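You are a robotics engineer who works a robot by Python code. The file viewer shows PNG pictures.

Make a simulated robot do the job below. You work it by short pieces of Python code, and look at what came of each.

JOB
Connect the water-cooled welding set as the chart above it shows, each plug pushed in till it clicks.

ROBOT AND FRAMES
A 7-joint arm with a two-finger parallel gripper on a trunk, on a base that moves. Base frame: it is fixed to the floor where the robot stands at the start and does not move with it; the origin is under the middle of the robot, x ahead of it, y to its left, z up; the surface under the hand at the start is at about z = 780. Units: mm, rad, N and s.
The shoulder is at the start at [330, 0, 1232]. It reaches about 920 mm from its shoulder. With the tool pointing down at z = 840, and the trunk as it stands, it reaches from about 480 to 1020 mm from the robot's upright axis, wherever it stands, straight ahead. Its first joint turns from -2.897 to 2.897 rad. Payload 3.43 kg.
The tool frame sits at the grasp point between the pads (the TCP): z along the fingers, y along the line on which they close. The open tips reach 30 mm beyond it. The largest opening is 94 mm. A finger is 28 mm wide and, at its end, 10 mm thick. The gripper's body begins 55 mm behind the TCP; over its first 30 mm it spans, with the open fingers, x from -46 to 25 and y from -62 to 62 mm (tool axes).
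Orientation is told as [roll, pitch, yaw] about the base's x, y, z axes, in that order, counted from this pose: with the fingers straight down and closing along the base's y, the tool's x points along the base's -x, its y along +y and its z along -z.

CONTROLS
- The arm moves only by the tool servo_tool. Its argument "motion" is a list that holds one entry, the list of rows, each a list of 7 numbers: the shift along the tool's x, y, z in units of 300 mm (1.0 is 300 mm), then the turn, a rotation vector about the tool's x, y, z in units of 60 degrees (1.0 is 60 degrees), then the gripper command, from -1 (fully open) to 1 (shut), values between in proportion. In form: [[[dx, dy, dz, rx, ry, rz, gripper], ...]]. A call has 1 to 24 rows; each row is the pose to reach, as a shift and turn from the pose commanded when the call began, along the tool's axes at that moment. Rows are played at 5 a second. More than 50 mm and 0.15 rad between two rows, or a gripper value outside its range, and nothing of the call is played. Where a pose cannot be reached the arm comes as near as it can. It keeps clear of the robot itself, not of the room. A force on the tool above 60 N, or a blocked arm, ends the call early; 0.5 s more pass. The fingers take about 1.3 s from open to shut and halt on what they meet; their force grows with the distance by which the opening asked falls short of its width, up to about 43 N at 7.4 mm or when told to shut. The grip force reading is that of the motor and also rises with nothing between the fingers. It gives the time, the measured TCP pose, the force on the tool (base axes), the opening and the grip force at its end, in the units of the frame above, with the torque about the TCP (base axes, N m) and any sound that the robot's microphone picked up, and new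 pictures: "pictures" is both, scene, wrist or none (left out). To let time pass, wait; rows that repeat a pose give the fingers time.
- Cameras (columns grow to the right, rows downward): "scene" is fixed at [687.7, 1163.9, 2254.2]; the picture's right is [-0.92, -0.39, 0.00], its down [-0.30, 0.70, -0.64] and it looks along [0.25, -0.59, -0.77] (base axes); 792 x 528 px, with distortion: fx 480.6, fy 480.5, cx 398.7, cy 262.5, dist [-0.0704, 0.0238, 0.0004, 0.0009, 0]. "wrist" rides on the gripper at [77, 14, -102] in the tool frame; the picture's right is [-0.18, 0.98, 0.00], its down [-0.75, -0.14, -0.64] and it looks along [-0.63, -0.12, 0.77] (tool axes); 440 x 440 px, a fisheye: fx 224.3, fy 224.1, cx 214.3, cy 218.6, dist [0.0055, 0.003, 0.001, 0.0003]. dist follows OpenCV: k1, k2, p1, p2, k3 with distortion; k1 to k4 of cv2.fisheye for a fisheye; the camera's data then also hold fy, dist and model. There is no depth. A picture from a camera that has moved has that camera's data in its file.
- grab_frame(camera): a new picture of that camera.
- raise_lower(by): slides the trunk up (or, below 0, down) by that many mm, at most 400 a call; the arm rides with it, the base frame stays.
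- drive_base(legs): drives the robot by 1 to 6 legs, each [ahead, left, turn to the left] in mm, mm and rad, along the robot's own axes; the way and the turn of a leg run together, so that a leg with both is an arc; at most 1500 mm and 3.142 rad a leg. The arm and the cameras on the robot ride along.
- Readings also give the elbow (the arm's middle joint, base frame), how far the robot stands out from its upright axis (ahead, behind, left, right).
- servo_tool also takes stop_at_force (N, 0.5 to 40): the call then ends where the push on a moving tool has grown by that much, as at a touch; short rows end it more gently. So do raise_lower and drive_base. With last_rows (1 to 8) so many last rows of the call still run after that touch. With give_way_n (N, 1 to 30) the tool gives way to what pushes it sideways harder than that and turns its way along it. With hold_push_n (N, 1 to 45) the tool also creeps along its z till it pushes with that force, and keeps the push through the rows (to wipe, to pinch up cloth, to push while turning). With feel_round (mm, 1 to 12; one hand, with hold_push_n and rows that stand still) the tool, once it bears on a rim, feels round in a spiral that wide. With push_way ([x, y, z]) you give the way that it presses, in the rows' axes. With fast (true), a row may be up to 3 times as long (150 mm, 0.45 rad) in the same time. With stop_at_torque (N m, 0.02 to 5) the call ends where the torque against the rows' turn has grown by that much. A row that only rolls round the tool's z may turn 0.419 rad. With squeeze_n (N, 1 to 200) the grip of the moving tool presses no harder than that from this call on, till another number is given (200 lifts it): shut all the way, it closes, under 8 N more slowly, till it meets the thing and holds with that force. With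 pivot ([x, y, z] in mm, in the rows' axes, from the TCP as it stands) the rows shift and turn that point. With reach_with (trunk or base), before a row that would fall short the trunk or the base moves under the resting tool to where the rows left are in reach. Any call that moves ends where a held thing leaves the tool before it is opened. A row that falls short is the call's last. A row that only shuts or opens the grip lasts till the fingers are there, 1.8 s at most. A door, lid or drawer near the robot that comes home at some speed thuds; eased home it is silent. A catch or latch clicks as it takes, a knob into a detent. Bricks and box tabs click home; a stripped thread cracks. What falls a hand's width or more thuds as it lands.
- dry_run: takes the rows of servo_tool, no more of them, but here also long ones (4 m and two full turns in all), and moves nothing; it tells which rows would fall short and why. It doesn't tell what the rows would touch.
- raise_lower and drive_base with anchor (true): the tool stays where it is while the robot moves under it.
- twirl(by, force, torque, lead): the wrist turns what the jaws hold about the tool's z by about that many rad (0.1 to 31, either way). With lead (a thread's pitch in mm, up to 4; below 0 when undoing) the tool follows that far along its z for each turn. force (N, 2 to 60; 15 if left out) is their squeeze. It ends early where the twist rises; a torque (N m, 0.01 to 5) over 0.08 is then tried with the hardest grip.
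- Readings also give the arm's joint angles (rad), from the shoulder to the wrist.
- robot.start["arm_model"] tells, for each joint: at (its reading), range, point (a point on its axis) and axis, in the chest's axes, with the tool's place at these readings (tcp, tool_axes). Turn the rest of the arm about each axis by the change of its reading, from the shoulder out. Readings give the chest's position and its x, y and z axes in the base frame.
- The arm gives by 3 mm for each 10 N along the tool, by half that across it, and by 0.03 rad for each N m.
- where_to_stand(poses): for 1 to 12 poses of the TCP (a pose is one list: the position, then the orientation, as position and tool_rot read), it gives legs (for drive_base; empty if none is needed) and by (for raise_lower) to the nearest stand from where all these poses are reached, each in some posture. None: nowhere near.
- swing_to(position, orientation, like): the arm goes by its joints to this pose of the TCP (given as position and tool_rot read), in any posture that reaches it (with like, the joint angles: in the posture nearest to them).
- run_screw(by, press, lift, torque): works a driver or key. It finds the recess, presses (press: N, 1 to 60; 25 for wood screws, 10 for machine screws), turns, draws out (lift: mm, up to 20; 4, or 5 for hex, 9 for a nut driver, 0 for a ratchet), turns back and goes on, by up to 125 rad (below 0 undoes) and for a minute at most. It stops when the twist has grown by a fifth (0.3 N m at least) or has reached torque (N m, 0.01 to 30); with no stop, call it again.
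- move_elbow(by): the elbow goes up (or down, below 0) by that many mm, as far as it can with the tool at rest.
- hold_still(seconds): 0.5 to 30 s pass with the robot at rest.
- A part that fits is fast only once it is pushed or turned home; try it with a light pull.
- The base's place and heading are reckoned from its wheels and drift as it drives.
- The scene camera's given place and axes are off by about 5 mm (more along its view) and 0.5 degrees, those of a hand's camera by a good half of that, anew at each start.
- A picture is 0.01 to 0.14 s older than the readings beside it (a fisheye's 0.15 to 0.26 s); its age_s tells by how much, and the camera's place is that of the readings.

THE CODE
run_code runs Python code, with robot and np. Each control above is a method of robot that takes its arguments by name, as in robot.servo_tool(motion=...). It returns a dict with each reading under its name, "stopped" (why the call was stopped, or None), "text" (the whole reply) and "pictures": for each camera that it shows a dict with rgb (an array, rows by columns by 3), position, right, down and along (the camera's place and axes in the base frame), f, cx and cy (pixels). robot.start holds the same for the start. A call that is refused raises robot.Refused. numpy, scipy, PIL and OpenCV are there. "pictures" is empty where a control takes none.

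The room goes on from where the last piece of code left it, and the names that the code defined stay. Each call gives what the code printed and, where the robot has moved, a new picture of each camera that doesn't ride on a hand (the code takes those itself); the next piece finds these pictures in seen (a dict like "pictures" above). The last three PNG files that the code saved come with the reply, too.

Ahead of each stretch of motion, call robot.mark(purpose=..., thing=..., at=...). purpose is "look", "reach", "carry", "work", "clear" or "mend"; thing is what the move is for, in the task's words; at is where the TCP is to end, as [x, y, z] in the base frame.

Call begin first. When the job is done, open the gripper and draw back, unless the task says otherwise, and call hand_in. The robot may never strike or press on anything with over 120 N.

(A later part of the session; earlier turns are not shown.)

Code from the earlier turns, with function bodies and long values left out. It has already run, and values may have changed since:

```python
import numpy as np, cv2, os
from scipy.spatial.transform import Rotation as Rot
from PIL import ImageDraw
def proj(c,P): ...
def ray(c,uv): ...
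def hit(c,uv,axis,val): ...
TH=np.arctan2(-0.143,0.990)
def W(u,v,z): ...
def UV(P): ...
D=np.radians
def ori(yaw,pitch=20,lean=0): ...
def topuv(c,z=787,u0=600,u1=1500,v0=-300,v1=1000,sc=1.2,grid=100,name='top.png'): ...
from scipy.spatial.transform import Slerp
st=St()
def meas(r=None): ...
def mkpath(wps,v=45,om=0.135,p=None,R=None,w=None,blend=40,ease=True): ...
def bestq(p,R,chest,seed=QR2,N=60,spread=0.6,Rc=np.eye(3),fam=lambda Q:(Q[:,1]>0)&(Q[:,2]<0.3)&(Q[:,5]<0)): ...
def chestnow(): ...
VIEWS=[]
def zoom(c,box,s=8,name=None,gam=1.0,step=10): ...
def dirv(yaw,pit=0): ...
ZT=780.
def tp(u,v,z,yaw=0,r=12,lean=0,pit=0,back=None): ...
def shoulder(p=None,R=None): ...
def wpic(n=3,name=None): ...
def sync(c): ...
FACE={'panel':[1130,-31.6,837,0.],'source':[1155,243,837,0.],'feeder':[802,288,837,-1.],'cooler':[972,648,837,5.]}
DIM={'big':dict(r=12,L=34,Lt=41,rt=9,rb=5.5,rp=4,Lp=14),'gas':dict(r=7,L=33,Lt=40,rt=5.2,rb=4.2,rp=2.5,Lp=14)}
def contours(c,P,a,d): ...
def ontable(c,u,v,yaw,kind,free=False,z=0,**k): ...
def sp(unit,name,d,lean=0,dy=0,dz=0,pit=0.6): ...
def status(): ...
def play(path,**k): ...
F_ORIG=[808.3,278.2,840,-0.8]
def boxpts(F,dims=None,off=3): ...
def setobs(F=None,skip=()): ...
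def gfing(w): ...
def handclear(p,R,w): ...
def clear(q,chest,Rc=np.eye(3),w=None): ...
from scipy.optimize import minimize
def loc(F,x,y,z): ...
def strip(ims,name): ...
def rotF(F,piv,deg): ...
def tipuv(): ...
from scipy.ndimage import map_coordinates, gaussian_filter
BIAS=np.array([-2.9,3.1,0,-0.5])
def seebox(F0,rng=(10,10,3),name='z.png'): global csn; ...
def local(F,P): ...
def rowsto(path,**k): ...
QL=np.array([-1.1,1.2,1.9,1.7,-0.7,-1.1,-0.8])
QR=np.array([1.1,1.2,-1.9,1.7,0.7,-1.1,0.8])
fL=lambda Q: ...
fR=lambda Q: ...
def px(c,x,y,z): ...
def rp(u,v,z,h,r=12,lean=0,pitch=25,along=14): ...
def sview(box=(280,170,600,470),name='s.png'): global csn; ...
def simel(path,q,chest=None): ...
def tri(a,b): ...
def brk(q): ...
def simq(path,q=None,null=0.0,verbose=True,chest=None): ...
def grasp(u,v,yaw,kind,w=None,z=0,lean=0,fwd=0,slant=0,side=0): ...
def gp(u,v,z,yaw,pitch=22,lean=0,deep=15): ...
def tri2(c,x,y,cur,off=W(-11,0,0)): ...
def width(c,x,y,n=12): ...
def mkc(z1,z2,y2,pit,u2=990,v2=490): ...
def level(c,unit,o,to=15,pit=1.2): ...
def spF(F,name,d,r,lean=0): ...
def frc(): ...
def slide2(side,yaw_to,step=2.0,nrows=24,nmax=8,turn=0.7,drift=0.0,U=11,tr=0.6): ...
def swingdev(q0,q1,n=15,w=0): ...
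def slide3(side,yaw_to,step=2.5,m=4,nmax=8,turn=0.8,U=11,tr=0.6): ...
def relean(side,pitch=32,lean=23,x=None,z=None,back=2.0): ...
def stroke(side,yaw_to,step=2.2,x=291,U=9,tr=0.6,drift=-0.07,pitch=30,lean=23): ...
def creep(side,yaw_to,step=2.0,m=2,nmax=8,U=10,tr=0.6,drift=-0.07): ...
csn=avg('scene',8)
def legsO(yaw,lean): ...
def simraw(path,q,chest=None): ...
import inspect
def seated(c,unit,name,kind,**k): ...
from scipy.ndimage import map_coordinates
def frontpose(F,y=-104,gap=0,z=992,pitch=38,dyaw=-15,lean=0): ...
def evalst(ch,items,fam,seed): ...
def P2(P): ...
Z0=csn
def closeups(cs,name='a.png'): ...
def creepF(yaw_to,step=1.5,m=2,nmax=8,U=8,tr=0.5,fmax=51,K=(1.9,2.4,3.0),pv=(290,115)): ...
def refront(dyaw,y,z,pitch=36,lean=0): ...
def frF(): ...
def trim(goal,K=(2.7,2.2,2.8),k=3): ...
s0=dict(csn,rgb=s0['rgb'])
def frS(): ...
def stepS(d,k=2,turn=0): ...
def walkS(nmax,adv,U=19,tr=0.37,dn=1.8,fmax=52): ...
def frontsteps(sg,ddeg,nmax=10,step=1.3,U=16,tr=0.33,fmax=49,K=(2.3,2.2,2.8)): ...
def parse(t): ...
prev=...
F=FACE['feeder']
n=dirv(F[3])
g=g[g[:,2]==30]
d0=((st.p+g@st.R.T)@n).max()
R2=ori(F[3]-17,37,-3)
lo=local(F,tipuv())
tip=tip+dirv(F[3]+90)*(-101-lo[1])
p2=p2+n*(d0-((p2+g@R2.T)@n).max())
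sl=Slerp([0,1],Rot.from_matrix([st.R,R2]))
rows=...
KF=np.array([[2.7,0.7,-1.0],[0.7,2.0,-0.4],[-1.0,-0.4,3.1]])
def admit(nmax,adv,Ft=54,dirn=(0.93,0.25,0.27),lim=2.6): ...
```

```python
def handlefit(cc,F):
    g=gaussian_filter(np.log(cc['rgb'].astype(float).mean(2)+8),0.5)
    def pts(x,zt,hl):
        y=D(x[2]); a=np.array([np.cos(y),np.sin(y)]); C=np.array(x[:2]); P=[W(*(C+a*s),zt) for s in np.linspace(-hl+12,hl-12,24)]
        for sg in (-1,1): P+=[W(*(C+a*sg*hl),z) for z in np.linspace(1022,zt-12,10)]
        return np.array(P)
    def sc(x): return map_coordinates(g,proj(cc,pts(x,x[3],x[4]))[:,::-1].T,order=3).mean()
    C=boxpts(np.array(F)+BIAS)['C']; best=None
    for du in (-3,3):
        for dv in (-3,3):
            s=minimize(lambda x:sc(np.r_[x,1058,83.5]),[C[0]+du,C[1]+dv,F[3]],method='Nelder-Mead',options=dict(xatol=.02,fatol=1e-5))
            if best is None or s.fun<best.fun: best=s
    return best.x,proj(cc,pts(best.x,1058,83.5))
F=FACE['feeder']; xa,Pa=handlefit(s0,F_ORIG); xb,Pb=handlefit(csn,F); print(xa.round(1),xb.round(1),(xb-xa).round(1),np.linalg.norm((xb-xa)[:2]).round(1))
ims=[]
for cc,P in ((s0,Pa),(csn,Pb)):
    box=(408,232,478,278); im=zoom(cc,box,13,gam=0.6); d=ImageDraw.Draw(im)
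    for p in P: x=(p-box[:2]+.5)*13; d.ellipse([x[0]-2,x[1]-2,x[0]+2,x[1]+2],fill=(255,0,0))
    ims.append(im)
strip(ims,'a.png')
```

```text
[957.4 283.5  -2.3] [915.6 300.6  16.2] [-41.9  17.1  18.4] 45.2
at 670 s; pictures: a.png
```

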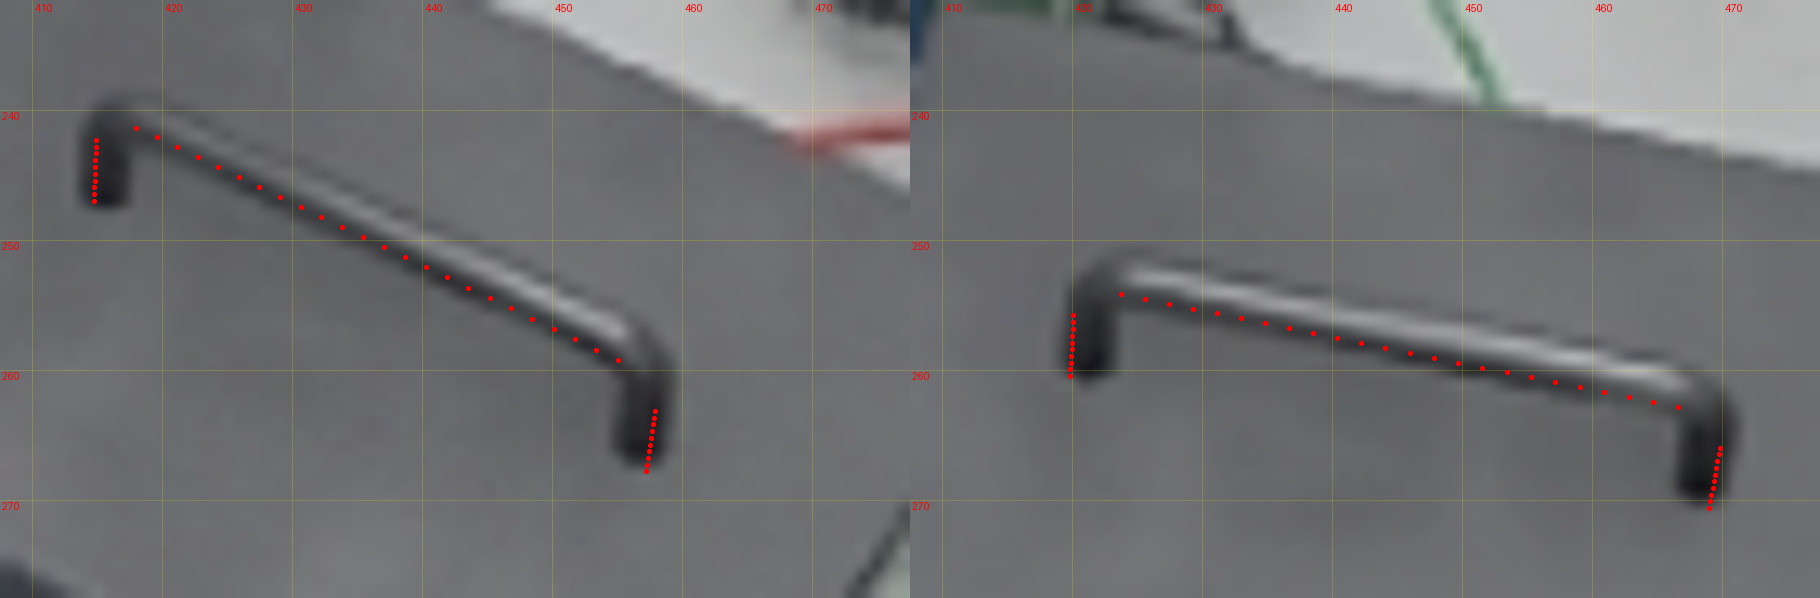

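```python
a=zoom(s0,(560,120,792,528),3,gam=0.8); b=zoom(csn,(560,120,792,528),3,gam=0.8); strip([a,b],'a.png')
print(st.r['robot x, y, heading'],UV(np.array([56,397,0.])),robot.start['robot x, y, heading'], robot.start['chest position'])
```

```text
[53.4, 389.0, 0.009] [ -1.33063479 400.92796038   0.        ] [0.4, 2.1, -0.003] [330.4, -1.1, 1231.5]
at 670 s; pictures: a.png
```

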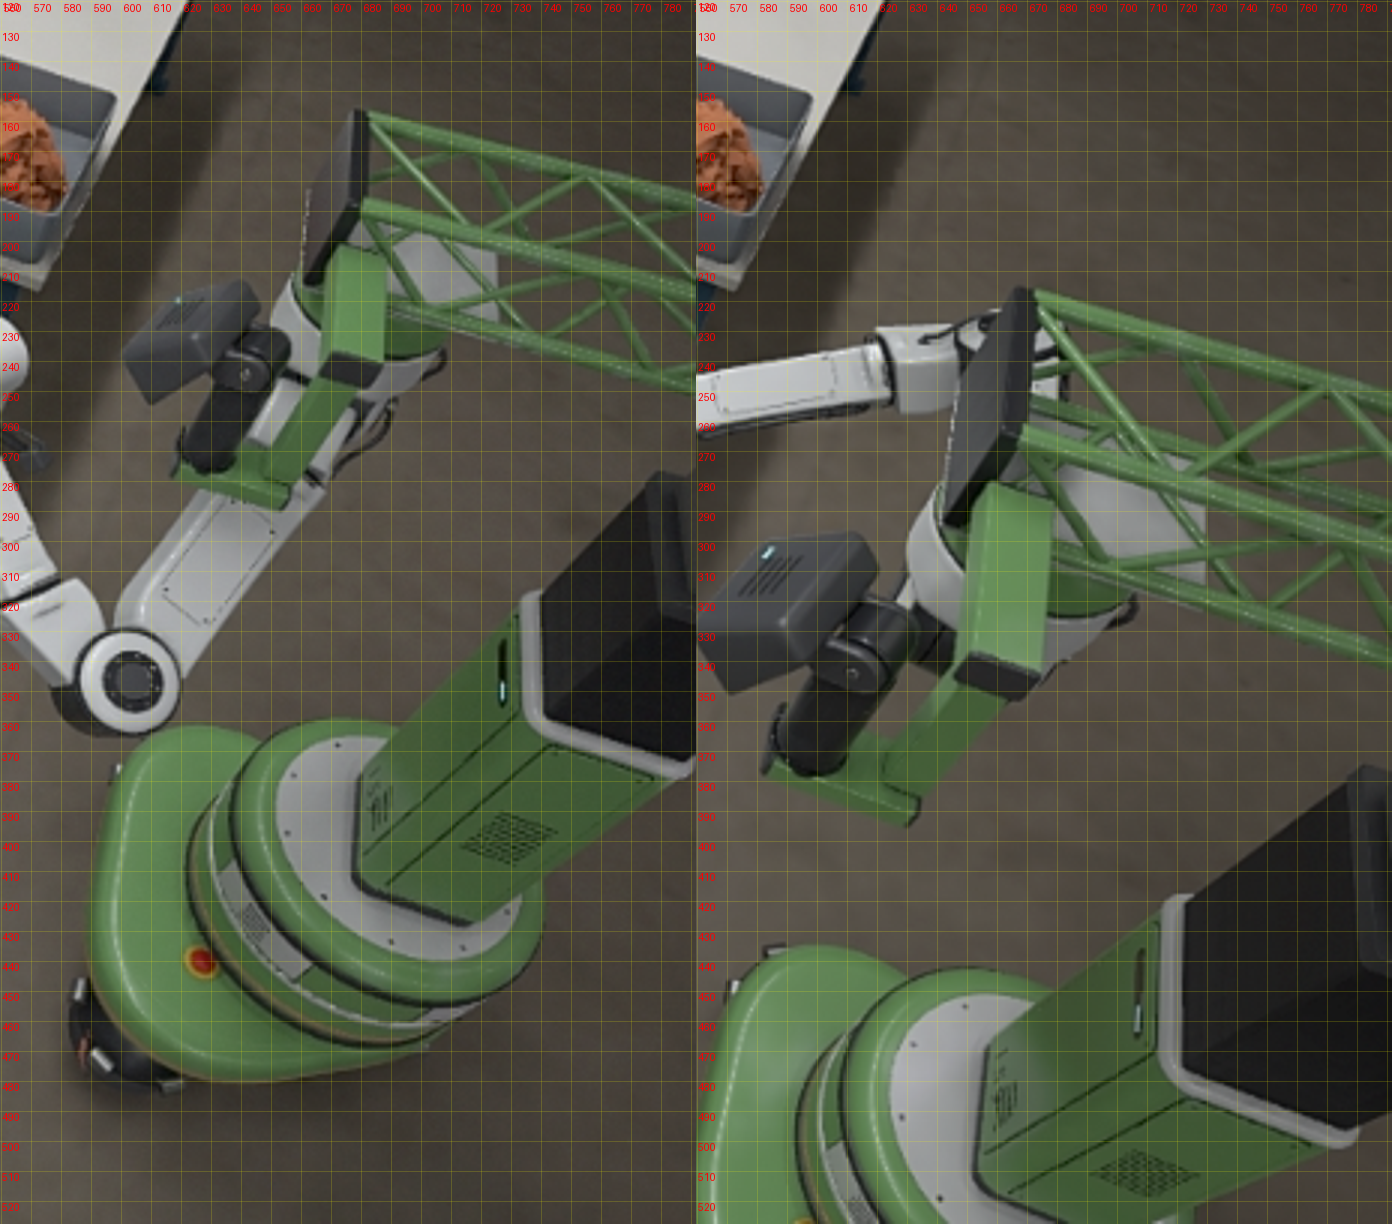

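```python
dB=chestnow()[0]-np.array(robot.start['chest position']); dB[2]=0; print(dB)
def tri2(pa,pb):
    ra=ray(csn,np.array([pa],float))[0]; rb=ray(csn,np.array([pb],float))[0]; o=csn['position']
    s=np.linalg.lstsq(np.c_[ra,-rb],-dB,rcond=None)[0]; A=o+ra*s[0]; B=o+rb*s[1]-dB; return ((A+B)/2).round(),np.linalg.norm(A-B).round(1)
Z=lambda x,y,r=0:((x-696*r+.5)/3-.5+560,(y+.5)/3-.5+120)
print('col foot FL',tri2(Z(356,880),Z(975,1182,1)))
print('col foot FR',tri2(Z(360,772),Z(987,1045,1)))
print('col band FL',tri2(Z(535,722),Z(1172,1075,1)))
print('col band FR',tri2(Z(524,594),Z(1166,898,1)))
print('led',tri2(Z(503,692),Z(1138,1020,1)))
print('screw',tri2(Z(287,833),Z(902,1117,1)))
print('drum front',tri2(Z(232,800),Z(843,1080,1)))
print('TH',np.degrees(TH))
```

```text
[ 51.32594003 402.33194548   0.        ]
col foot FL (array([ -3., 106., 534.]), np.float64(7.7))
col foot FR (array([ -1., -54., 534.]), np.float64(5.4))
col band FL (array([ -8., 104., 944.]), np.float64(5.2))
col band FR (array([ -7., -76., 932.]), np.float64(5.2))
led (array([ -1.,  39., 895.]), np.float64(5.6))
screw (array([ 72.,  53., 503.]), np.float64(5.8))
drum front (array([150.,  45., 522.]), np.float64(2.5))
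TH -8.21920924889906
at 670 s; pictures: none, as the robot has not moved
```

```python
st.hx=np.zeros(5); st.held=0; setobs()
def SP(unit,name,kind,d=0,lean=0):
    keep=st.rad; st.rad=DIM[kind]['r']; x=sp(unit,name,d,lean); st.rad=keep; return x
PO=dict(b1=tp(1386,453,788,0,8),b2=tp(1390,500,788,0,8),OUT=SP('cooler','OUT','water',5),WIN=SP('feeder','WATER IN','water',5,-30),y=tp(835,843,789,67,9),SIG=SP('cooler','SIGNAL','sig',5),
        w1=tp(697,822,787,108,7),w2=tp(728,836,787,108,7),p1=tp(1390,829,787,90,7),p2=tp(1346,832,787,90,7),ARG=SP('panel','ARGON','gas',5,10),MA=SP('panel','MIX A','gas',5),CO2=SP('panel','CO2','gas',5),MB=SP('panel','MIX B','gas',5))
for k,(p,R) in PO.items(): print(k,handclear(p,R,26))
Rc0=chestnow()[1]
import time; t0=time.time()
print('stand      ',*['%4s'%k for k in PO])
for u,v in ((780,600),(840,600),(900,600),(900,520),(840,520),(780,450),(700,450),(900,400),(800,300),(600,600),(500,600),(450,500)):
    print(u,v,'R  ',*['%4.1f'%bestq(p,R,W(u,v,1380),seed=QR,fam=fR,Rc=Rc0,N=50,spread=0.8)[1] for p,R in PO.values()])
print(time.time()-t0); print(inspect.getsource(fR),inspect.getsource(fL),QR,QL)
```

```text
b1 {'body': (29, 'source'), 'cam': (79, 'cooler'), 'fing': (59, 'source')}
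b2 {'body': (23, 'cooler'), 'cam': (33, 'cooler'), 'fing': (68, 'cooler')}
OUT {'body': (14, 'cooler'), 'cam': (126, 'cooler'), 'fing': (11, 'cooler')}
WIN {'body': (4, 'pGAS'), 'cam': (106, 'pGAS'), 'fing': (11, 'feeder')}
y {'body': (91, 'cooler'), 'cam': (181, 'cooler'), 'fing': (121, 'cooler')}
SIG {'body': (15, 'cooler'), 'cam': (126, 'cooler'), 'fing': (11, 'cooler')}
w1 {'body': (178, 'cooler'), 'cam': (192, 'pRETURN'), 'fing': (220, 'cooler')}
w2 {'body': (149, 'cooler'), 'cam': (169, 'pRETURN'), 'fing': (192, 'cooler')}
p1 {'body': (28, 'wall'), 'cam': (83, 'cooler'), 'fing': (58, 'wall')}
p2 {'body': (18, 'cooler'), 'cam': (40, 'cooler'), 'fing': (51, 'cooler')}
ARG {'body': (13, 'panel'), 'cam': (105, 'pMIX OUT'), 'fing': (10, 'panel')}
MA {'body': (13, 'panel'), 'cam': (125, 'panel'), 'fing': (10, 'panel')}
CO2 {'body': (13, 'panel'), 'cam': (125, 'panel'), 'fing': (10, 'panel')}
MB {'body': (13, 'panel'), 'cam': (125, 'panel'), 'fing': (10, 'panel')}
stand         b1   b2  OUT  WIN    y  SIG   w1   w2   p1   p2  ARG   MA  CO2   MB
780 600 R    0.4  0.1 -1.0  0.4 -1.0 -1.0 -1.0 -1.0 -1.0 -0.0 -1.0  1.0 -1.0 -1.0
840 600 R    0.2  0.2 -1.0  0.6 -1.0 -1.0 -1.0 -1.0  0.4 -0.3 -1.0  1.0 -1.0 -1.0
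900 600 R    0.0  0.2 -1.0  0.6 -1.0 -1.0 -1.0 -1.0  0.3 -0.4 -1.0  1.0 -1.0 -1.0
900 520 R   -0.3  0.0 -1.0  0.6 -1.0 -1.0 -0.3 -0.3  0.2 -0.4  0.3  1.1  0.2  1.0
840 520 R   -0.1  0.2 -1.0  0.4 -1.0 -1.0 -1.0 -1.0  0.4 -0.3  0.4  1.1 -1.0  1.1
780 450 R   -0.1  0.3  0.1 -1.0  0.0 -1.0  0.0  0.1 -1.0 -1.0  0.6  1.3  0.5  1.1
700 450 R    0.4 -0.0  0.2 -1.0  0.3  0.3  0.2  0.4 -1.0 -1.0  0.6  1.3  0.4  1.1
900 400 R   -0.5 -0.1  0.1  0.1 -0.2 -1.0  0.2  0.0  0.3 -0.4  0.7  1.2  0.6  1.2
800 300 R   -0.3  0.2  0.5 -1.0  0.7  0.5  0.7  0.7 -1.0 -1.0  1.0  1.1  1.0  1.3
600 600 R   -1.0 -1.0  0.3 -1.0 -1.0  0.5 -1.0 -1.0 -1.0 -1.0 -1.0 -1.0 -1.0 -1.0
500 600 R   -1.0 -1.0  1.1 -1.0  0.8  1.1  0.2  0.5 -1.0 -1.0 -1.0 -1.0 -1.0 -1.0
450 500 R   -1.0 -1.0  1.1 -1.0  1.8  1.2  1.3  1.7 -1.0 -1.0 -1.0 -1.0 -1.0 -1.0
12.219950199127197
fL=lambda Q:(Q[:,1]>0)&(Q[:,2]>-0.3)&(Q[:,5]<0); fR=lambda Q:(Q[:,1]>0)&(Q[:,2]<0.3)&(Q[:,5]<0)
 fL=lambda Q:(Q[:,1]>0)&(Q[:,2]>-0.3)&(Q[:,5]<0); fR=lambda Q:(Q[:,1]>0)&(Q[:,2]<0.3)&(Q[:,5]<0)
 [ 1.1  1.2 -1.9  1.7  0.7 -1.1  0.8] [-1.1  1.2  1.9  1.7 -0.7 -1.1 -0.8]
at 670 s; pictures: none, as the robot has not moved
```

```python
def scan(pose,us,vs,zs,top=5,fams='RL'):
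    res=[]
    for u in us:
        for v in vs:
            for z in zs:
                for nm in fams:
                    q,sc,cl,m=bestq(*pose,W(u,v,z),seed=QR if nm=='R' else QL,fam=fR if nm=='R' else fL,Rc=Rc0,N=40,spread=0.7)
                    if q is not None: res.append((round(float(sc),2),nm,u,v,z,int(cl),round(float(m),2),q.round(1).tolist()))
    res.sort(reverse=True)
    for nm in fams:
        for x in [r for r in res if r[1]==nm][:top]: print(x)
for k in ('b1','b2','p1'):
    print(k); scan(PO[k],(680,740,800,880),(380,450,520,600),(1340,1410),top=4)
```

```text
b1
(0.48, 'R', 740, 600, 1340, 33, 0.2, [0.9, 1.3, -2.4, 1.2, 1.1, -0.5, 1.0])
(0.44, 'R', 740, 520, 1410, 30, 0.19, [0.7, 1.2, -2.4, 1.0, 1.0, -0.4, 1.2])
(0.41, 'R', 800, 600, 1410, 28, 0.38, [1.0, 1.0, -2.2, 1.2, 0.8, -0.6, 0.9])
(0.39, 'R', 680, 520, 1340, 27, 0.17, [0.5, 1.3, -2.4, 1.0, 1.4, -0.5, 0.9])
(0.66, 'L', 880, 600, 1410, 45, 0.38, [-0.2, 1.2, 2.2, 1.2, -0.8, -0.8, -1.5])
(0.66, 'L', 880, 600, 1340, 45, 0.37, [-0.2, 1.3, 2.2, 1.5, -0.9, -0.9, -1.6])
(0.66, 'L', 880, 520, 1410, 45, 0.33, [-0.4, 1.2, 2.2, 1.3, -0.8, -0.7, -1.4])
(0.66, 'L', 880, 520, 1340, 45, 0.31, [-0.4, 1.4, 2.3, 1.5, -0.8, -0.8, -1.5])
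b2
(0.33, 'R', 800, 450, 1410, 23, 0.13, [0.6, 1.2, -2.4, 1.3, 0.7, -0.6, 1.7])
(0.31, 'R', 740, 380, 1340, 21, 0.14, [0.4, 1.4, -2.4, 1.2, 1.0, -0.6, 1.6])
(0.3, 'R', 800, 520, 1340, 22, 0.12, [0.8, 1.4, -2.4, 1.5, 0.7, -0.6, 1.6])
(0.28, 'R', 800, 380, 1410, 19, 0.11, [0.4, 1.2, -2.5, 1.2, 0.7, -0.6, 1.8])
(0.37, 'L', 880, 600, 1410, 25, 0.31, [-0.3, 1.2, 2.3, 1.3, -0.8, -0.7, -1.5])
(0.37, 'L', 880, 600, 1340, 25, 0.36, [-0.3, 1.3, 2.2, 1.5, -0.9, -0.8, -1.5])
(0.37, 'L', 880, 520, 1410, 25, 0.16, [-0.4, 1.3, 2.4, 1.3, -0.8, -0.6, -1.5])
(0.37, 'L', 880, 520, 1340, 25, 0.23, [-0.4, 1.4, 2.3, 1.5, -0.9, -0.7, -1.5])
p1
(0.43, 'R', 880, 600, 1410, 30, 0.2, [0.3, 1.2, -2.4, 1.2, 1.9, -0.4, -0.7])
(0.41, 'R', 800, 600, 1340, 28, 0.44, [0.3, 1.3, -2.1, 0.9, 2.1, -0.7, -1.0])
(0.38, 'R', 880, 520, 1410, 26, 0.29, [0.1, 1.2, -2.3, 1.0, 1.9, -0.5, -0.7])
(0.38, 'R', 880, 450, 1410, 26, 0.49, [-0.1, 1.1, -2.1, 0.7, 1.9, -0.6, -0.8])
(0.58, 'L', 880, 450, 1340, 40, 0.46, [-0.7, 1.2, 2.1, 0.7, -1.3, -1.0, -1.6])
(0.55, 'L', 880, 520, 1410, 37, 0.51, [-0.6, 1.0, 1.7, 0.5, -0.9, -1.0, -1.7])
(0.51, 'L', 800, 600, 1340, 35, 0.39, [-0.4, 1.1, 1.8, 0.4, -1.2, -1.1, -1.7])
(0.44, 'L', 880, 520, 1340, 29, 0.8, [-0.8, 1.1, 1.8, 0.9, -0.9, -1.2, -1.8])
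at 670 s; pictures: none, as the robot has not moved
```

```python
cand=[(i,UV(v['tp']).round().tolist()) for i,v in enumerate(VIEWS)][-16:]; print(cand)
topuv(csn,z=785,u0=600,u1=1500,v0=300,v1=1000,sc=1.3,name='top.png')
```

```text
[(104, [745.0, -79.0, 814.0]), (105, [684.0, 234.0, 943.0]), (106, [706.0, 238.0, 946.0]), (107, [706.0, 238.0, 946.0]), (108, [675.0, 333.0, 969.0]), (109, [681.0, 336.0, 948.0]), (110, [680.0, 336.0, 950.0]), (111, [638.0, 710.0, 1021.0]), (112, [959.0, 513.0, 1020.0]), (113, [995.0, 479.0, 1021.0]), (114, [1067.0, 413.0, 1096.0]), (115, [709.0, 208.0, 1012.0]), (116, [744.0, 144.0, 1019.0]), (117, [981.0, 473.0, 1014.0]), (118, [704.0, 331.0, 1012.0]), (119, [745.0, 174.0, 1008.0])]
at 670 s; pictures: top.png
```

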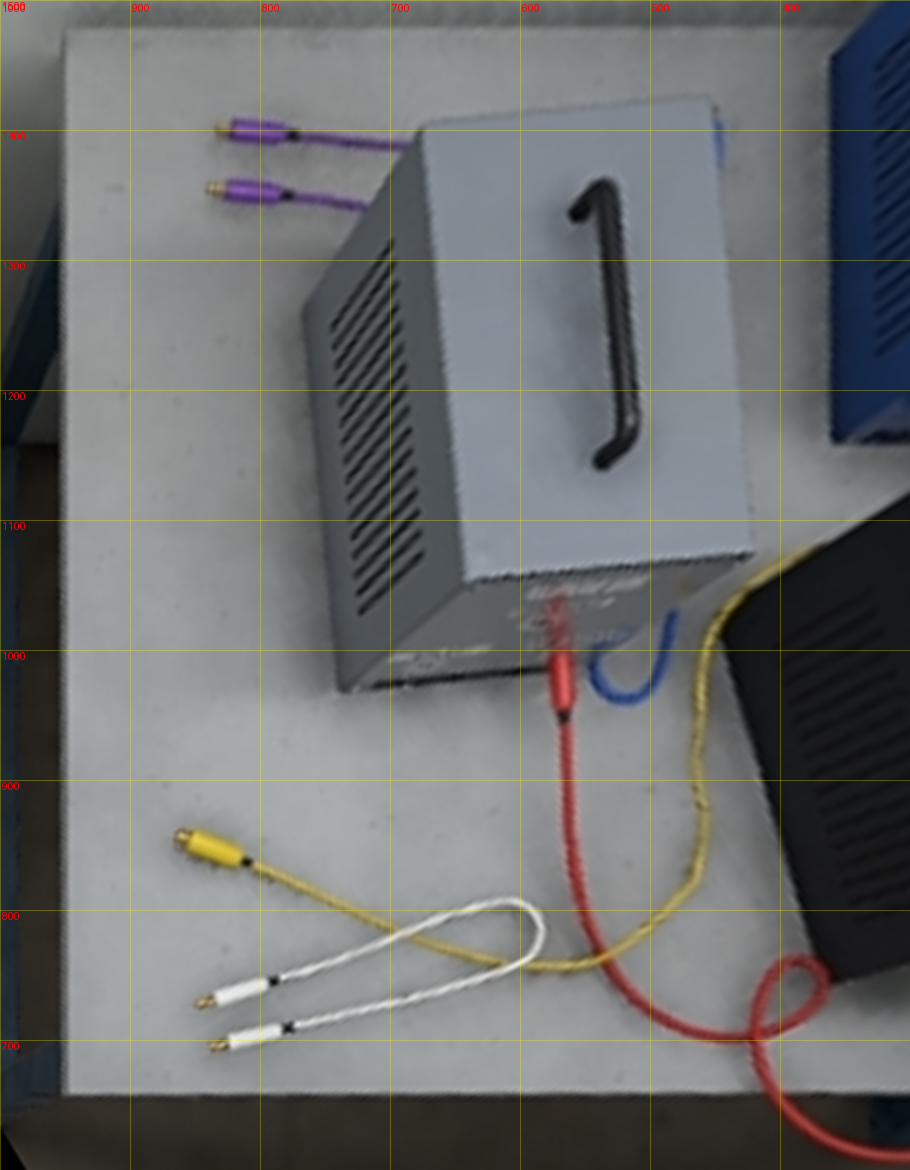

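```python
print(px(VIEWS[113],419,642,784),px(VIEWS[113],403,631,784),px(VIEWS[113],403,654,784)); print(px(VIEWS[117],445,641,784),px(VIEWS[117],428,627,784),px(VIEWS[117],428,651,784))
print('blue loop',px(VIEWS[117],335,1021,784),px(VIEWS[117],281,975,784),px(VIEWS[117],420,960,784))
for nm,pose in (('purple loop pitch 0',gp(1360,560,786,0,0,0,22)),('pitch 10 lean 8',gp(1360,560,786,0,10,8,22)),('pitch 12 lean 15',gp(1360,560,786,0,12,15,22)),('pitch 25 lean 20',gp(1360,560,786,0,25,20,22))):
    print(nm,handclear(*pose,26)); scan(pose,(740,820,900),(450,520,600),(1340,1410),top=2)
```

```text
[1349.36618006  573.92592436  784.        ] [1363.13581376  594.43498417  784.        ] [1320.56607537  582.63066242  784.        ]
[1353.63672264  573.60084765  784.        ] [1369.43311599  598.42263805  784.        ] [1322.23651871  581.01251706  784.        ]
blue loop [959.91897615 504.40462236 784.        ] [970.33198755 536.77230281 784.        ] [1011.72365194  479.10276092  784.        ]
purple loop pitch 0 {'body': (52, 'cooler'), 'cam': (-22, 'cooler'), 'fing': (63, 'cooler')}
(-0.1, 'R', 740, 600, 1340, -6, 0.21, [0.4, 1.3, -2.4, 0.8, 2.0, -0.8, 0.5])
(-0.16, 'R', 820, 600, 1410, -10, 0.06, [0.5, 1.3, -2.5, 1.1, 1.7, -0.6, 0.8])
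(0.48, 'L', 900, 600, 1410, 32, 0.61, [-0.5, 1.0, 2.0, 1.1, -1.2, -1.0, -0.7])
(0.48, 'L', 900, 520, 1410, 32, 0.46, [-0.6, 1.1, 2.1, 1.1, -1.3, -0.9, -0.5])
pitch 10 lean 8 {'body': (34, 'cooler'), 'cam': (-10, 'cooler'), 'fing': (55, 'cooler')}
(0.07, 'R', 900, 450, 1340, 4, 0.07, [0.6, 1.4, -2.5, 1.8, 0.8, -0.6, 1.8])
(0.06, 'R', 900, 450, 1410, 4, 0.03, [0.6, 1.2, -2.5, 1.6, 0.7, -0.5, 1.8])
(0.17, 'L', 900, 600, 1410, 11, 0.62, [-0.5, 1.0, 1.9, 1.2, -0.8, -1.1, -0.9])
(0.17, 'L', 900, 600, 1340, 11, 0.66, [-0.6, 1.1, 1.9, 1.5, -0.8, -1.2, -1.0])
pitch 12 lean 15 {'body': (31, 'cooler'), 'cam': (3, 'cooler'), 'fing': (54, 'cooler')}
(0.18, 'R', 900, 520, 1410, 12, 0.11, [0.9, 1.2, -2.5, 1.6, 0.7, -0.5, 1.5])
(0.18, 'R', 820, 450, 1340, 12, 0.18, [0.6, 1.3, -2.4, 1.5, 1.0, -0.5, 1.5])
(0.43, 'L', 900, 600, 1410, 29, 0.46, [-0.4, 1.1, 2.1, 1.2, -0.9, -1.1, -1.2])
(0.43, 'L', 900, 600, 1340, 29, 0.45, [-0.4, 1.2, 2.1, 1.4, -0.9, -1.2, -1.2])
pitch 25 lean 20 {'body': (9, 'cooler'), 'cam': (1, 'cooler'), 'fing': (46, 'cooler')}
(0.31, 'R', 740, 450, 1410, 21, 0.21, [0.5, 1.1, -2.4, 1.0, 0.8, -0.2, 1.6])
(0.29, 'R', 820, 600, 1410, 21, 0.12, [1.0, 1.1, -2.4, 1.3, 0.5, -0.2, 1.6])
(0.41, 'L', 900, 600, 1410, 28, 0.17, [-0.1, 1.2, 2.4, 1.3, -0.7, -1.0, -1.6])
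(0.39, 'L', 900, 600, 1340, 29, 0.16, [-0.2, 1.4, 2.4, 1.5, -0.8, -1.1, -1.7])
at 670 s; pictures: none, as the robot has not moved
```

```python
for nm,pose in (('p1',PO['p1']),('p1 lean-5',tp(1390,829,787,90,7,-5)),('p1 lean+5',tp(1390,829,787,90,7,5))):
  for ch in ((800,600,1340),(840,600,1380),(880,600,1410)):
    for fam,seed in ((fR,QR),(fL,QL)):
        q,sc,cl,m=bestq(*pose,W(*ch),seed=seed,fam=fam,Rc=Rc0,N=60,spread=0.7)
        if q is not None: print(nm,ch,q.round(2),m.round(2),clear(q,W(*ch),Rc0))
```

```text
p1 (800, 600, 1340) [ 0.26  1.26 -2.1   0.93  2.01 -0.7  -0.96] 0.46 {'upper': (104, 'ch'), 'elb': (40, 'ch'), 'fore': (27, 'cooler'), 'wristax': (44, 'wall'), 'hand': (47, 'wall')}
p1 (800, 600, 1340) [-0.38  1.15  1.81  0.42 -1.17 -1.11 -1.72] 0.39 {'upper': (76, 'ch'), 'elb': (62, 'ch'), 'fore': (34, 'cooler'), 'wristax': (35, 'wall'), 'hand': (47, 'wall')}
p1 (840, 600, 1380) [ 0.31  1.22 -2.18  1.06  1.89 -0.58 -0.83] 0.39 {'upper': (132, 'ch'), 'elb': (61, 'ch'), 'fore': (28, 'cooler'), 'wristax': (38, 'cooler'), 'hand': (47, 'wall')}
p1 (840, 600, 1380) [-0.52  1.    1.54  0.63 -0.77 -1.18 -1.79] 0.59 {'upper': (92, 'ch'), 'elb': (56, 'cooler'), 'fore': (30, 'wall'), 'wristax': (30, 'wall'), 'hand': (47, 'wall')}
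p1 (880, 600, 1410) [ 0.34  1.2  -2.28  1.18  1.76 -0.46 -0.67] 0.28 {'upper': (158, 'ch'), 'elb': (82, 'ch'), 'fore': (26, 'cooler'), 'wristax': (29, 'cooler'), 'hand': (47, 'wall')}
p1 (880, 600, 1410) [-0.65  0.89  1.5   0.79 -0.6  -1.23 -1.83] 0.76 {'upper': (102, 'ch'), 'elb': (53, 'cooler'), 'fore': (28, 'wall'), 'wristax': (28, 'wall'), 'hand': (47, 'wall')}
p1 lean-5 (800, 600, 1340) [ 0.28  1.33 -2.24  1.08  1.95 -0.52 -0.83] 0.32 {'upper': (125, 'ch'), 'elb': (52, 'ch'), 'fore': (8, 'cooler'), 'wristax': (17, 'cooler'), 'hand': (59, 'wall')}
p1 lean-5 (800, 600, 1340) [-0.39  1.28  2.32  0.59 -1.57 -0.91 -1.91] 0.25 {'upper': (113, 'ch'), 'elb': (88, 'ch'), 'fore': (44, 'wall'), 'wristax': (44, 'wall'), 'hand': (59, 'wall')}
p1 lean-5 (840, 600, 1380) [ 0.33  1.27 -2.3   1.19  1.72 -0.42 -0.63] 0.27 {'upper': (148, 'ch'), 'elb': (66, 'ch'), 'fore': (3, 'cooler'), 'wristax': (7, 'cooler'), 'hand': (59, 'wall')}
p1 lean-5 (840, 600, 1380) [-0.56  1.1   1.88  0.74 -1.   -1.05 -1.97] 0.68 {'upper': (123, 'ch'), 'elb': (79, 'cooler'), 'fore': (39, 'cooler'), 'wristax': (40, 'wall'), 'hand': (59, 'wall')}
p1 lean-5 (880, 600, 1410) [ 0.35  1.23 -2.4   1.28  1.46 -0.32 -0.35] 0.17 {'upper': (168, 'ch'), 'elb': (82, 'ch'), 'fore': (-4, 'cooler'), 'wristax': (-1, 'cooler'), 'hand': (59, 'wall')}
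p1 lean-5 (880, 600, 1410) [-0.67  1.02  1.85  0.86 -0.83 -1.07 -2.03] 0.72 {'upper': (137, 'ch'), 'elb': (82, 'cooler'), 'fore': (37, 'wall'), 'wristax': (37, 'wall'), 'hand': (59, 'wall')}
p1 lean+5 (800, 600, 1340) [ 0.18  1.2  -1.97  0.7   2.07 -0.89 -1.1 ] 0.6 {'upper': (78, 'ch'), 'elb': (27, 'ch'), 'fore': (33, 'ch'), 'wristax': (26, 'wall'), 'hand': (29, 'wall')}
p1 lean+5 (800, 600, 1340) [-0.21  1.04  0.6   0.19 -0.13 -1.22 -1.47] 0.15 {'upper': (63, 'ch'), 'elb': (18, 'ch'), 'fore': (23, 'cooler'), 'wristax': (26, 'wall'), 'hand': (29, 'wall')}
p1 lean+5 (840, 600, 1380) [ 0.32  1.07 -1.84  0.92  1.7  -0.87 -0.92] 0.73 {'upper': (94, 'ch'), 'elb': (30, 'ch'), 'fore': (31, 'ch'), 'wristax': (26, 'wall'), 'hand': (29, 'wall')}
p1 lean+5 (840, 600, 1380) [-0.41  0.91  1.03  0.5  -0.4  -1.29 -1.59] 0.47 {'upper': (63, 'ch'), 'elb': (36, 'cooler'), 'fore': (22, 'wall'), 'wristax': (22, 'wall'), 'hand': (28, 'wall')}
p1 lean+5 (880, 600, 1410) [ 0.43  0.94 -1.79  1.06  1.44 -0.88 -0.8 ] 0.78 {'upper': (103, 'ch'), 'elb': (33, 'ch'), 'fore': (26, 'cooler'), 'wristax': (26, 'wall'), 'hand': (29, 'wall')}
p1 lean+5 (880, 600, 1410) [-0.55  0.78  1.07  0.71 -0.31 -1.34 -1.63] 0.67 {'upper': (67, 'ch'), 'elb': (30, 'cooler'), 'fore': (19, 'cooler'), 'wristax': (20, 'wall'), 'hand': (28, 'wall')}
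at 670 s; pictures: none, as the robot has not moved
```

```python
F=FACE['feeder']; st.p,st.R=meas(); n=dirv(F[3]); st.rad=7; st.kind='gas'
wA=[(st.p-n*14+[0,0,8],st.R,0),(W(745,170,1085),ori(5,32,0),8),(W(790,420,1100),ori(35,27,0),20),(*tp(740,700,960,80,7),26),(*tp(699,820,848,103,7),26)]
pA=mkpath(wA,v=45,om=0.14,blend=30); qA=simq(pA)
pB=mkpath([(*tp(697,826,787,103,7),26)],p=pA[-1][0],R=pA[-1][1]); qB=simq(pB,q=qA)
st.held=12
for end in ((720,580,1345,75,50),(740,600,1345,70,40),(760,620,1345,70,55),(760,560,1345,60,45)):
    wC=[(*tp(705,815,860,102,7),0),(*tp(735,760,1100,92,7,pit=20),0),(*tp(750,720,1290,85,7,pit=end[4]-5),0),(*tp(*end[:4],7,pit=end[4]),0)]
    pC=mkpath(wC,p=pB[-1][0],R=pB[-1][1],w=0,v=40); qC=simq(pC,q=qB)
st.held=0
```

```text
19 rows; end q [ 0.32  1.31 -2.13  1.75  1.2  -0.71 -0.08] elb [ 674.  419. 1232.] arm (148, 'feeder', 'elb', 16) hand (54, 'feeder', 'body', 0) fing (15, 'feeder', 0) margin (0.24, 'j4', 5) err 0.0
2 rows; end q [ 0.26  1.2  -2.17  1.59  1.18 -0.64 -0.13] elb [ 660.  441. 1194.] arm (139, 'feeder', 'elb', 1) hand (182, 'cooler', 'body', 0) fing (222, 'cooler', 1) margin (0.39, 'j3', 1) err 0.0
18 rows; end q [ 1.48  1.5  -1.26  2.48  2.04 -0.58 -0.27] elb [ 439.   98. 1332.] arm (142, 'feeder', 'elb', 0) hand (172, 'cooler', 'body', 4) fing (208, 'cooler', 5) margin (0.08, 'j4', 17) err 0.0
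17 rows; end q [ 1.4   1.71 -1.29  2.48  1.84 -0.55  0.05] elb [ 465.  113. 1408.] arm (143, 'feeder', 'elb', 0) hand (172, 'cooler', 'body', 4) fing (208, 'cooler', 5) margin (0.08, 'j4', 16) err 0.0
16 rows; end q [ 1.36  1.56 -1.46  2.48  1.53 -0.3   0.12] elb [ 480.  115. 1348.] arm (143, 'feeder', 'elb', 0) hand (172, 'cooler', 'body', 4) fing (208, 'cooler', 5) margin (0.08, 'j4', 15) err 0.0
18 rows; end q [ 1.52  1.68 -1.39  2.54  1.51 -0.43  0.3 ] elb [ 426.   97. 1396.] arm (142, 'feeder', 'elb', 0) hand (172, 'cooler', 'body', 4) fing (208, 'cooler', 5) margin (0.03, 'j4', 17) err 0.0
at 670 s; pictures: none, as the robot has not moved
```

```python
st.held=12; ch,Rc=chestnow()
wC=[(*tp(705,815,860,102,7),0),(*tp(735,770,1100,95,7,pit=20),0),(*tp(745,730,1290,88,7,pit=40),0),(*tp(745,715,1345,85,7,pit=45),0)]
pC=mkpath(wC,p=pB[-1][0],R=pB[-1][1],w=0,v=40); qC=simq(pC,q=qB)
for S in ((430,-340),(450,-320),(480,-330)):
    dW=W(*S,0)-ch; dW[2]=0; h=UV(shoulder(pC[-1][0]+dW,pC[-1][1])); print(S,h.round())
    wD=[(*tp(h[0],h[1]-10,1270,70,7,pit=38),0),(*tp(960,-90,1060,30,7,pit=15),0),(*tp(1060,-50,880,3,7,lean=8),0),(*sp('panel','ARGON',20,10),0),(*sp('panel','ARGON',0,10),0)]
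    pD=mkpath(wD,p=pC[-1][0]+dW,R=pC[-1][1],w=0,v=40); qD=simq(pD,q=qC,chest=ch+dW)
st.held=0
```

```text
15 rows; end q [ 1.05  1.62 -1.32  2.31  1.89 -0.55 -0.13] elb [ 575.  181. 1374.] arm (143, 'feeder', 'elb', 0) hand (170, 'cooler', 'body', 4) fing (206, 'cooler', 5) margin (0.26, 'j4', 14) err 0.0
(430, -340) [ 855.  -77. 1345.]
17 rows; end q [-0.09  1.12 -1.68  0.57  1.13 -0.77  1.05] elb [ 746. -231. 1181.] arm (63, 'panel', 'wristax', 16) hand (8, 'panel', 'body', 16) fing (5, 'panel', 16) margin (0.09, 'j4', 2) err 0.0
(450, -320) [ 875.  -57. 1345.]
17 rows; end q [ 0.12  1.1  -1.74  0.91  0.94 -0.84  1.24] elb [ 777. -279. 1173.] arm (63, 'panel', 'wristax', 16) hand (8, 'panel', 'body', 16) fing (5, 'panel', 16) margin (0.09, 'j4', 2) err 0.0
(480, -330) [ 905.  -67. 1345.]
17 rows; end q [ 0.19  1.08 -1.76  1.08  0.83 -0.9   1.37] elb [ 805. -310. 1166.] arm (63, 'panel', 'wristax', 16) hand (8, 'panel', 'body', 16) fing (5, 'panel', 16) margin (0.08, 'j4', 2) err 0.0
at 670 s; pictures: none, as the robot has not moved
```

```python
robot.mark(purpose='reach',thing='plug of the white lead',at=[float(x) for x in tp(697,826,787,103,7)[0]])
r=play(pA+[pA[-1]])
c=wpic(3,'b.png'); x,im=ontable(c,697,826,103,'gas'); im.save('a.png')
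```

```text
t673.9 S [703.8 820.4 849.1] F [-0.2 -0.7  1. ] M [ 0.01 -0.01  0.  ] w 26.1 0.1 q [ 0.32  1.31 -2.13  1.76  1.18 -0.71 -0.06] elb [ 674.  417. 1232.] sh [ 321.  452. 1344.] clr (151, 'elb', 'feeder') |  ['stops so far: 9, the hardest at 82 N']
on table [691.8 822.1 111.5  -0.9] rms 0.93
at 674 s; pictures: scene, b.png, a.png
```

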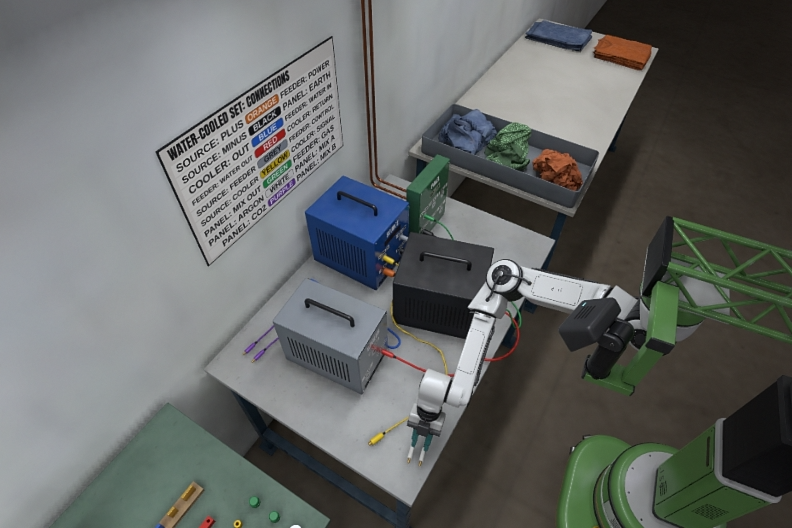

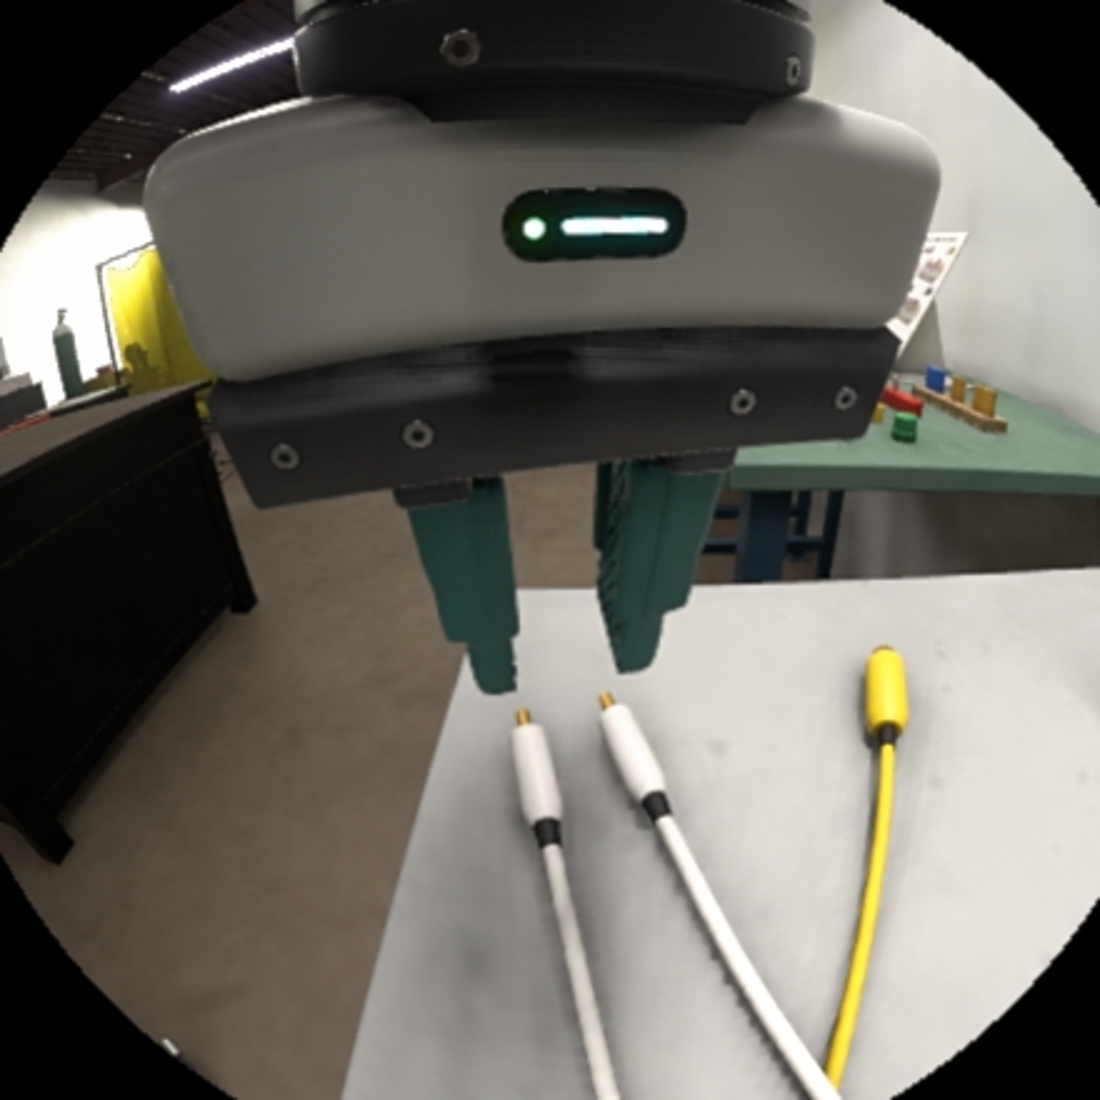

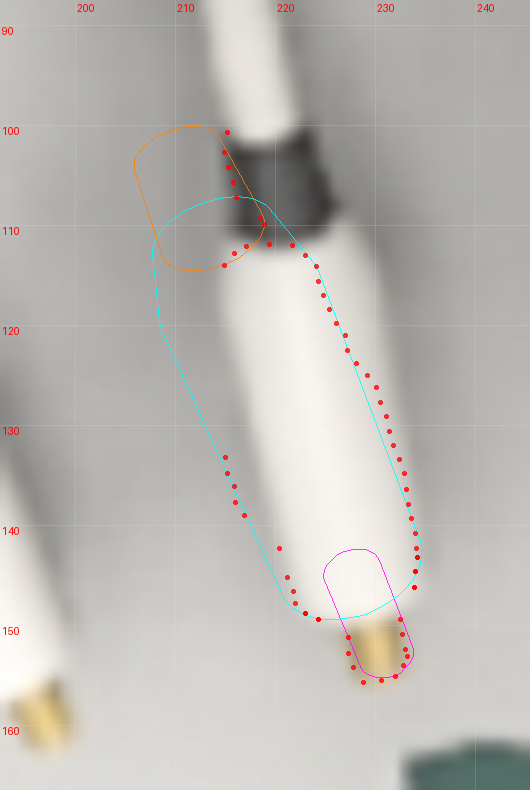

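```python
def manual(c,tip,boot,kind):
    d=DIM[kind]; zc=ZT+d['r']; A=UV(hit(c,np.array(tip,float),2,zc+d['rp']*0.9)); B=UV(hit(c,np.array(boot,float),2,zc+d['rb']*0.9)); e=(A-B)[:2]; L=np.linalg.norm(e); e/=L
    yw=np.degrees(np.arctan2(e[1],e[0])); S=(A[:2]-d['Lp']*e+B[:2]+52*e)/2; print('len',round(L,1),'shoulder',S.round(1),'yaw',round(yw,1))
    lo=np.minimum(tip,boot).astype(int)-14; hi=np.maximum(tip,boot).astype(int)+14; box=(lo[0],lo[1],hi[0],hi[1]); im=zoom(c,box,10,gam=1.3); dr=ImageDraw.Draw(im,'RGBA')
    for h,col in zip(contours(c,W(S[0],S[1],zc),dirv(yw),d),[(255,0,255,200),(0,200,255,200),(255,128,0,200)]): dr.line([tuple(q) for q in (np.r_[h,h[:1]]-box[:2]+.5)*10],fill=col)
    im.save('a.png'); return S[0],S[1],yw
xw=manual(c,(230.4,155.7),(219.0,101.8),'gas')
print('cabinet legs',px(c,60,862,0).round(),px(c,250,610,0).round()); print(px(VIEWS[103],893,586,0).round(),UV(VIEWS[103]['tp']).round())
print('yellow',px(c,886,650,793),px(c,887,744,793))
```

```text
len 65.1 shoulder [691.3 821.8] yaw 104.1
cabinet legs [-506.  979.    0.] [-509. 2072.    0.]
[-536.  954.    0.] [747. -74. 876.]
yellow [848.67381008 859.17766976 793.        ] [825.19590855 803.6864838  793.        ]
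at 674 s; pictures: a.png
```

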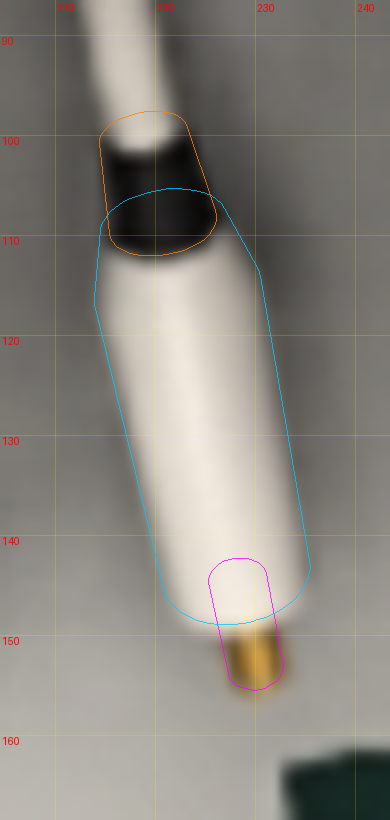

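```python
sync(c); c=grasp(*xw,'gas',w=25)
```

```text
t675.0 S [691.9 820.6 789.8] F [0.1 0.3 0.1] M [-0.01  0.02  0.01] w 25.1 0.1 q [ 0.27  1.21 -2.18  1.62  1.18 -0.65 -0.14] elb [ 661.  435. 1195.] sh [ 322.  452. 1347.] clr (137, 'elb', 'feeder') |  ['stops so far: 9, the hardest at 82 N']
t676.6 S [691.2 822.7 786. ] F [-0.4 -0.1  1.2] M [-0.    0.01  0.  ] w 25.1 0.3 q [ 0.26  1.2  -2.18  1.6   1.17 -0.64 -0.14] elb [ 657.  439. 1193.] sh [ 322.  452. 1347.] clr (136, 'elb', 'feeder') | stopped in row 5: the force on the tool changed by as much as was asked; th ['stops so far: 9, the hardest at 82 N']
t677.8 S [691.3 823.4 786.4] F [ 0.6  0.9 -0.4] M [-0.02  0.01  0.02] w 12.7 43.4 q [ 0.26  1.2  -2.18  1.6   1.17 -0.64 -0.14] elb [ 657.  439. 1193.] sh [ 322.  452. 1347.] clr (137, 'elb', 'feeder') |  ['mean force: [-0.06, 0.24, 0.28]', 'stops so far: 9, the hardest at 82 N']
expected along, up -1.5 1.1
in hand: along,up,tilt,left,yaw [ 0.6  0.7  2.3 -0.   0.6] rms 0.66
at 678 s; pictures: scene, w.png, a.png, h.png
```

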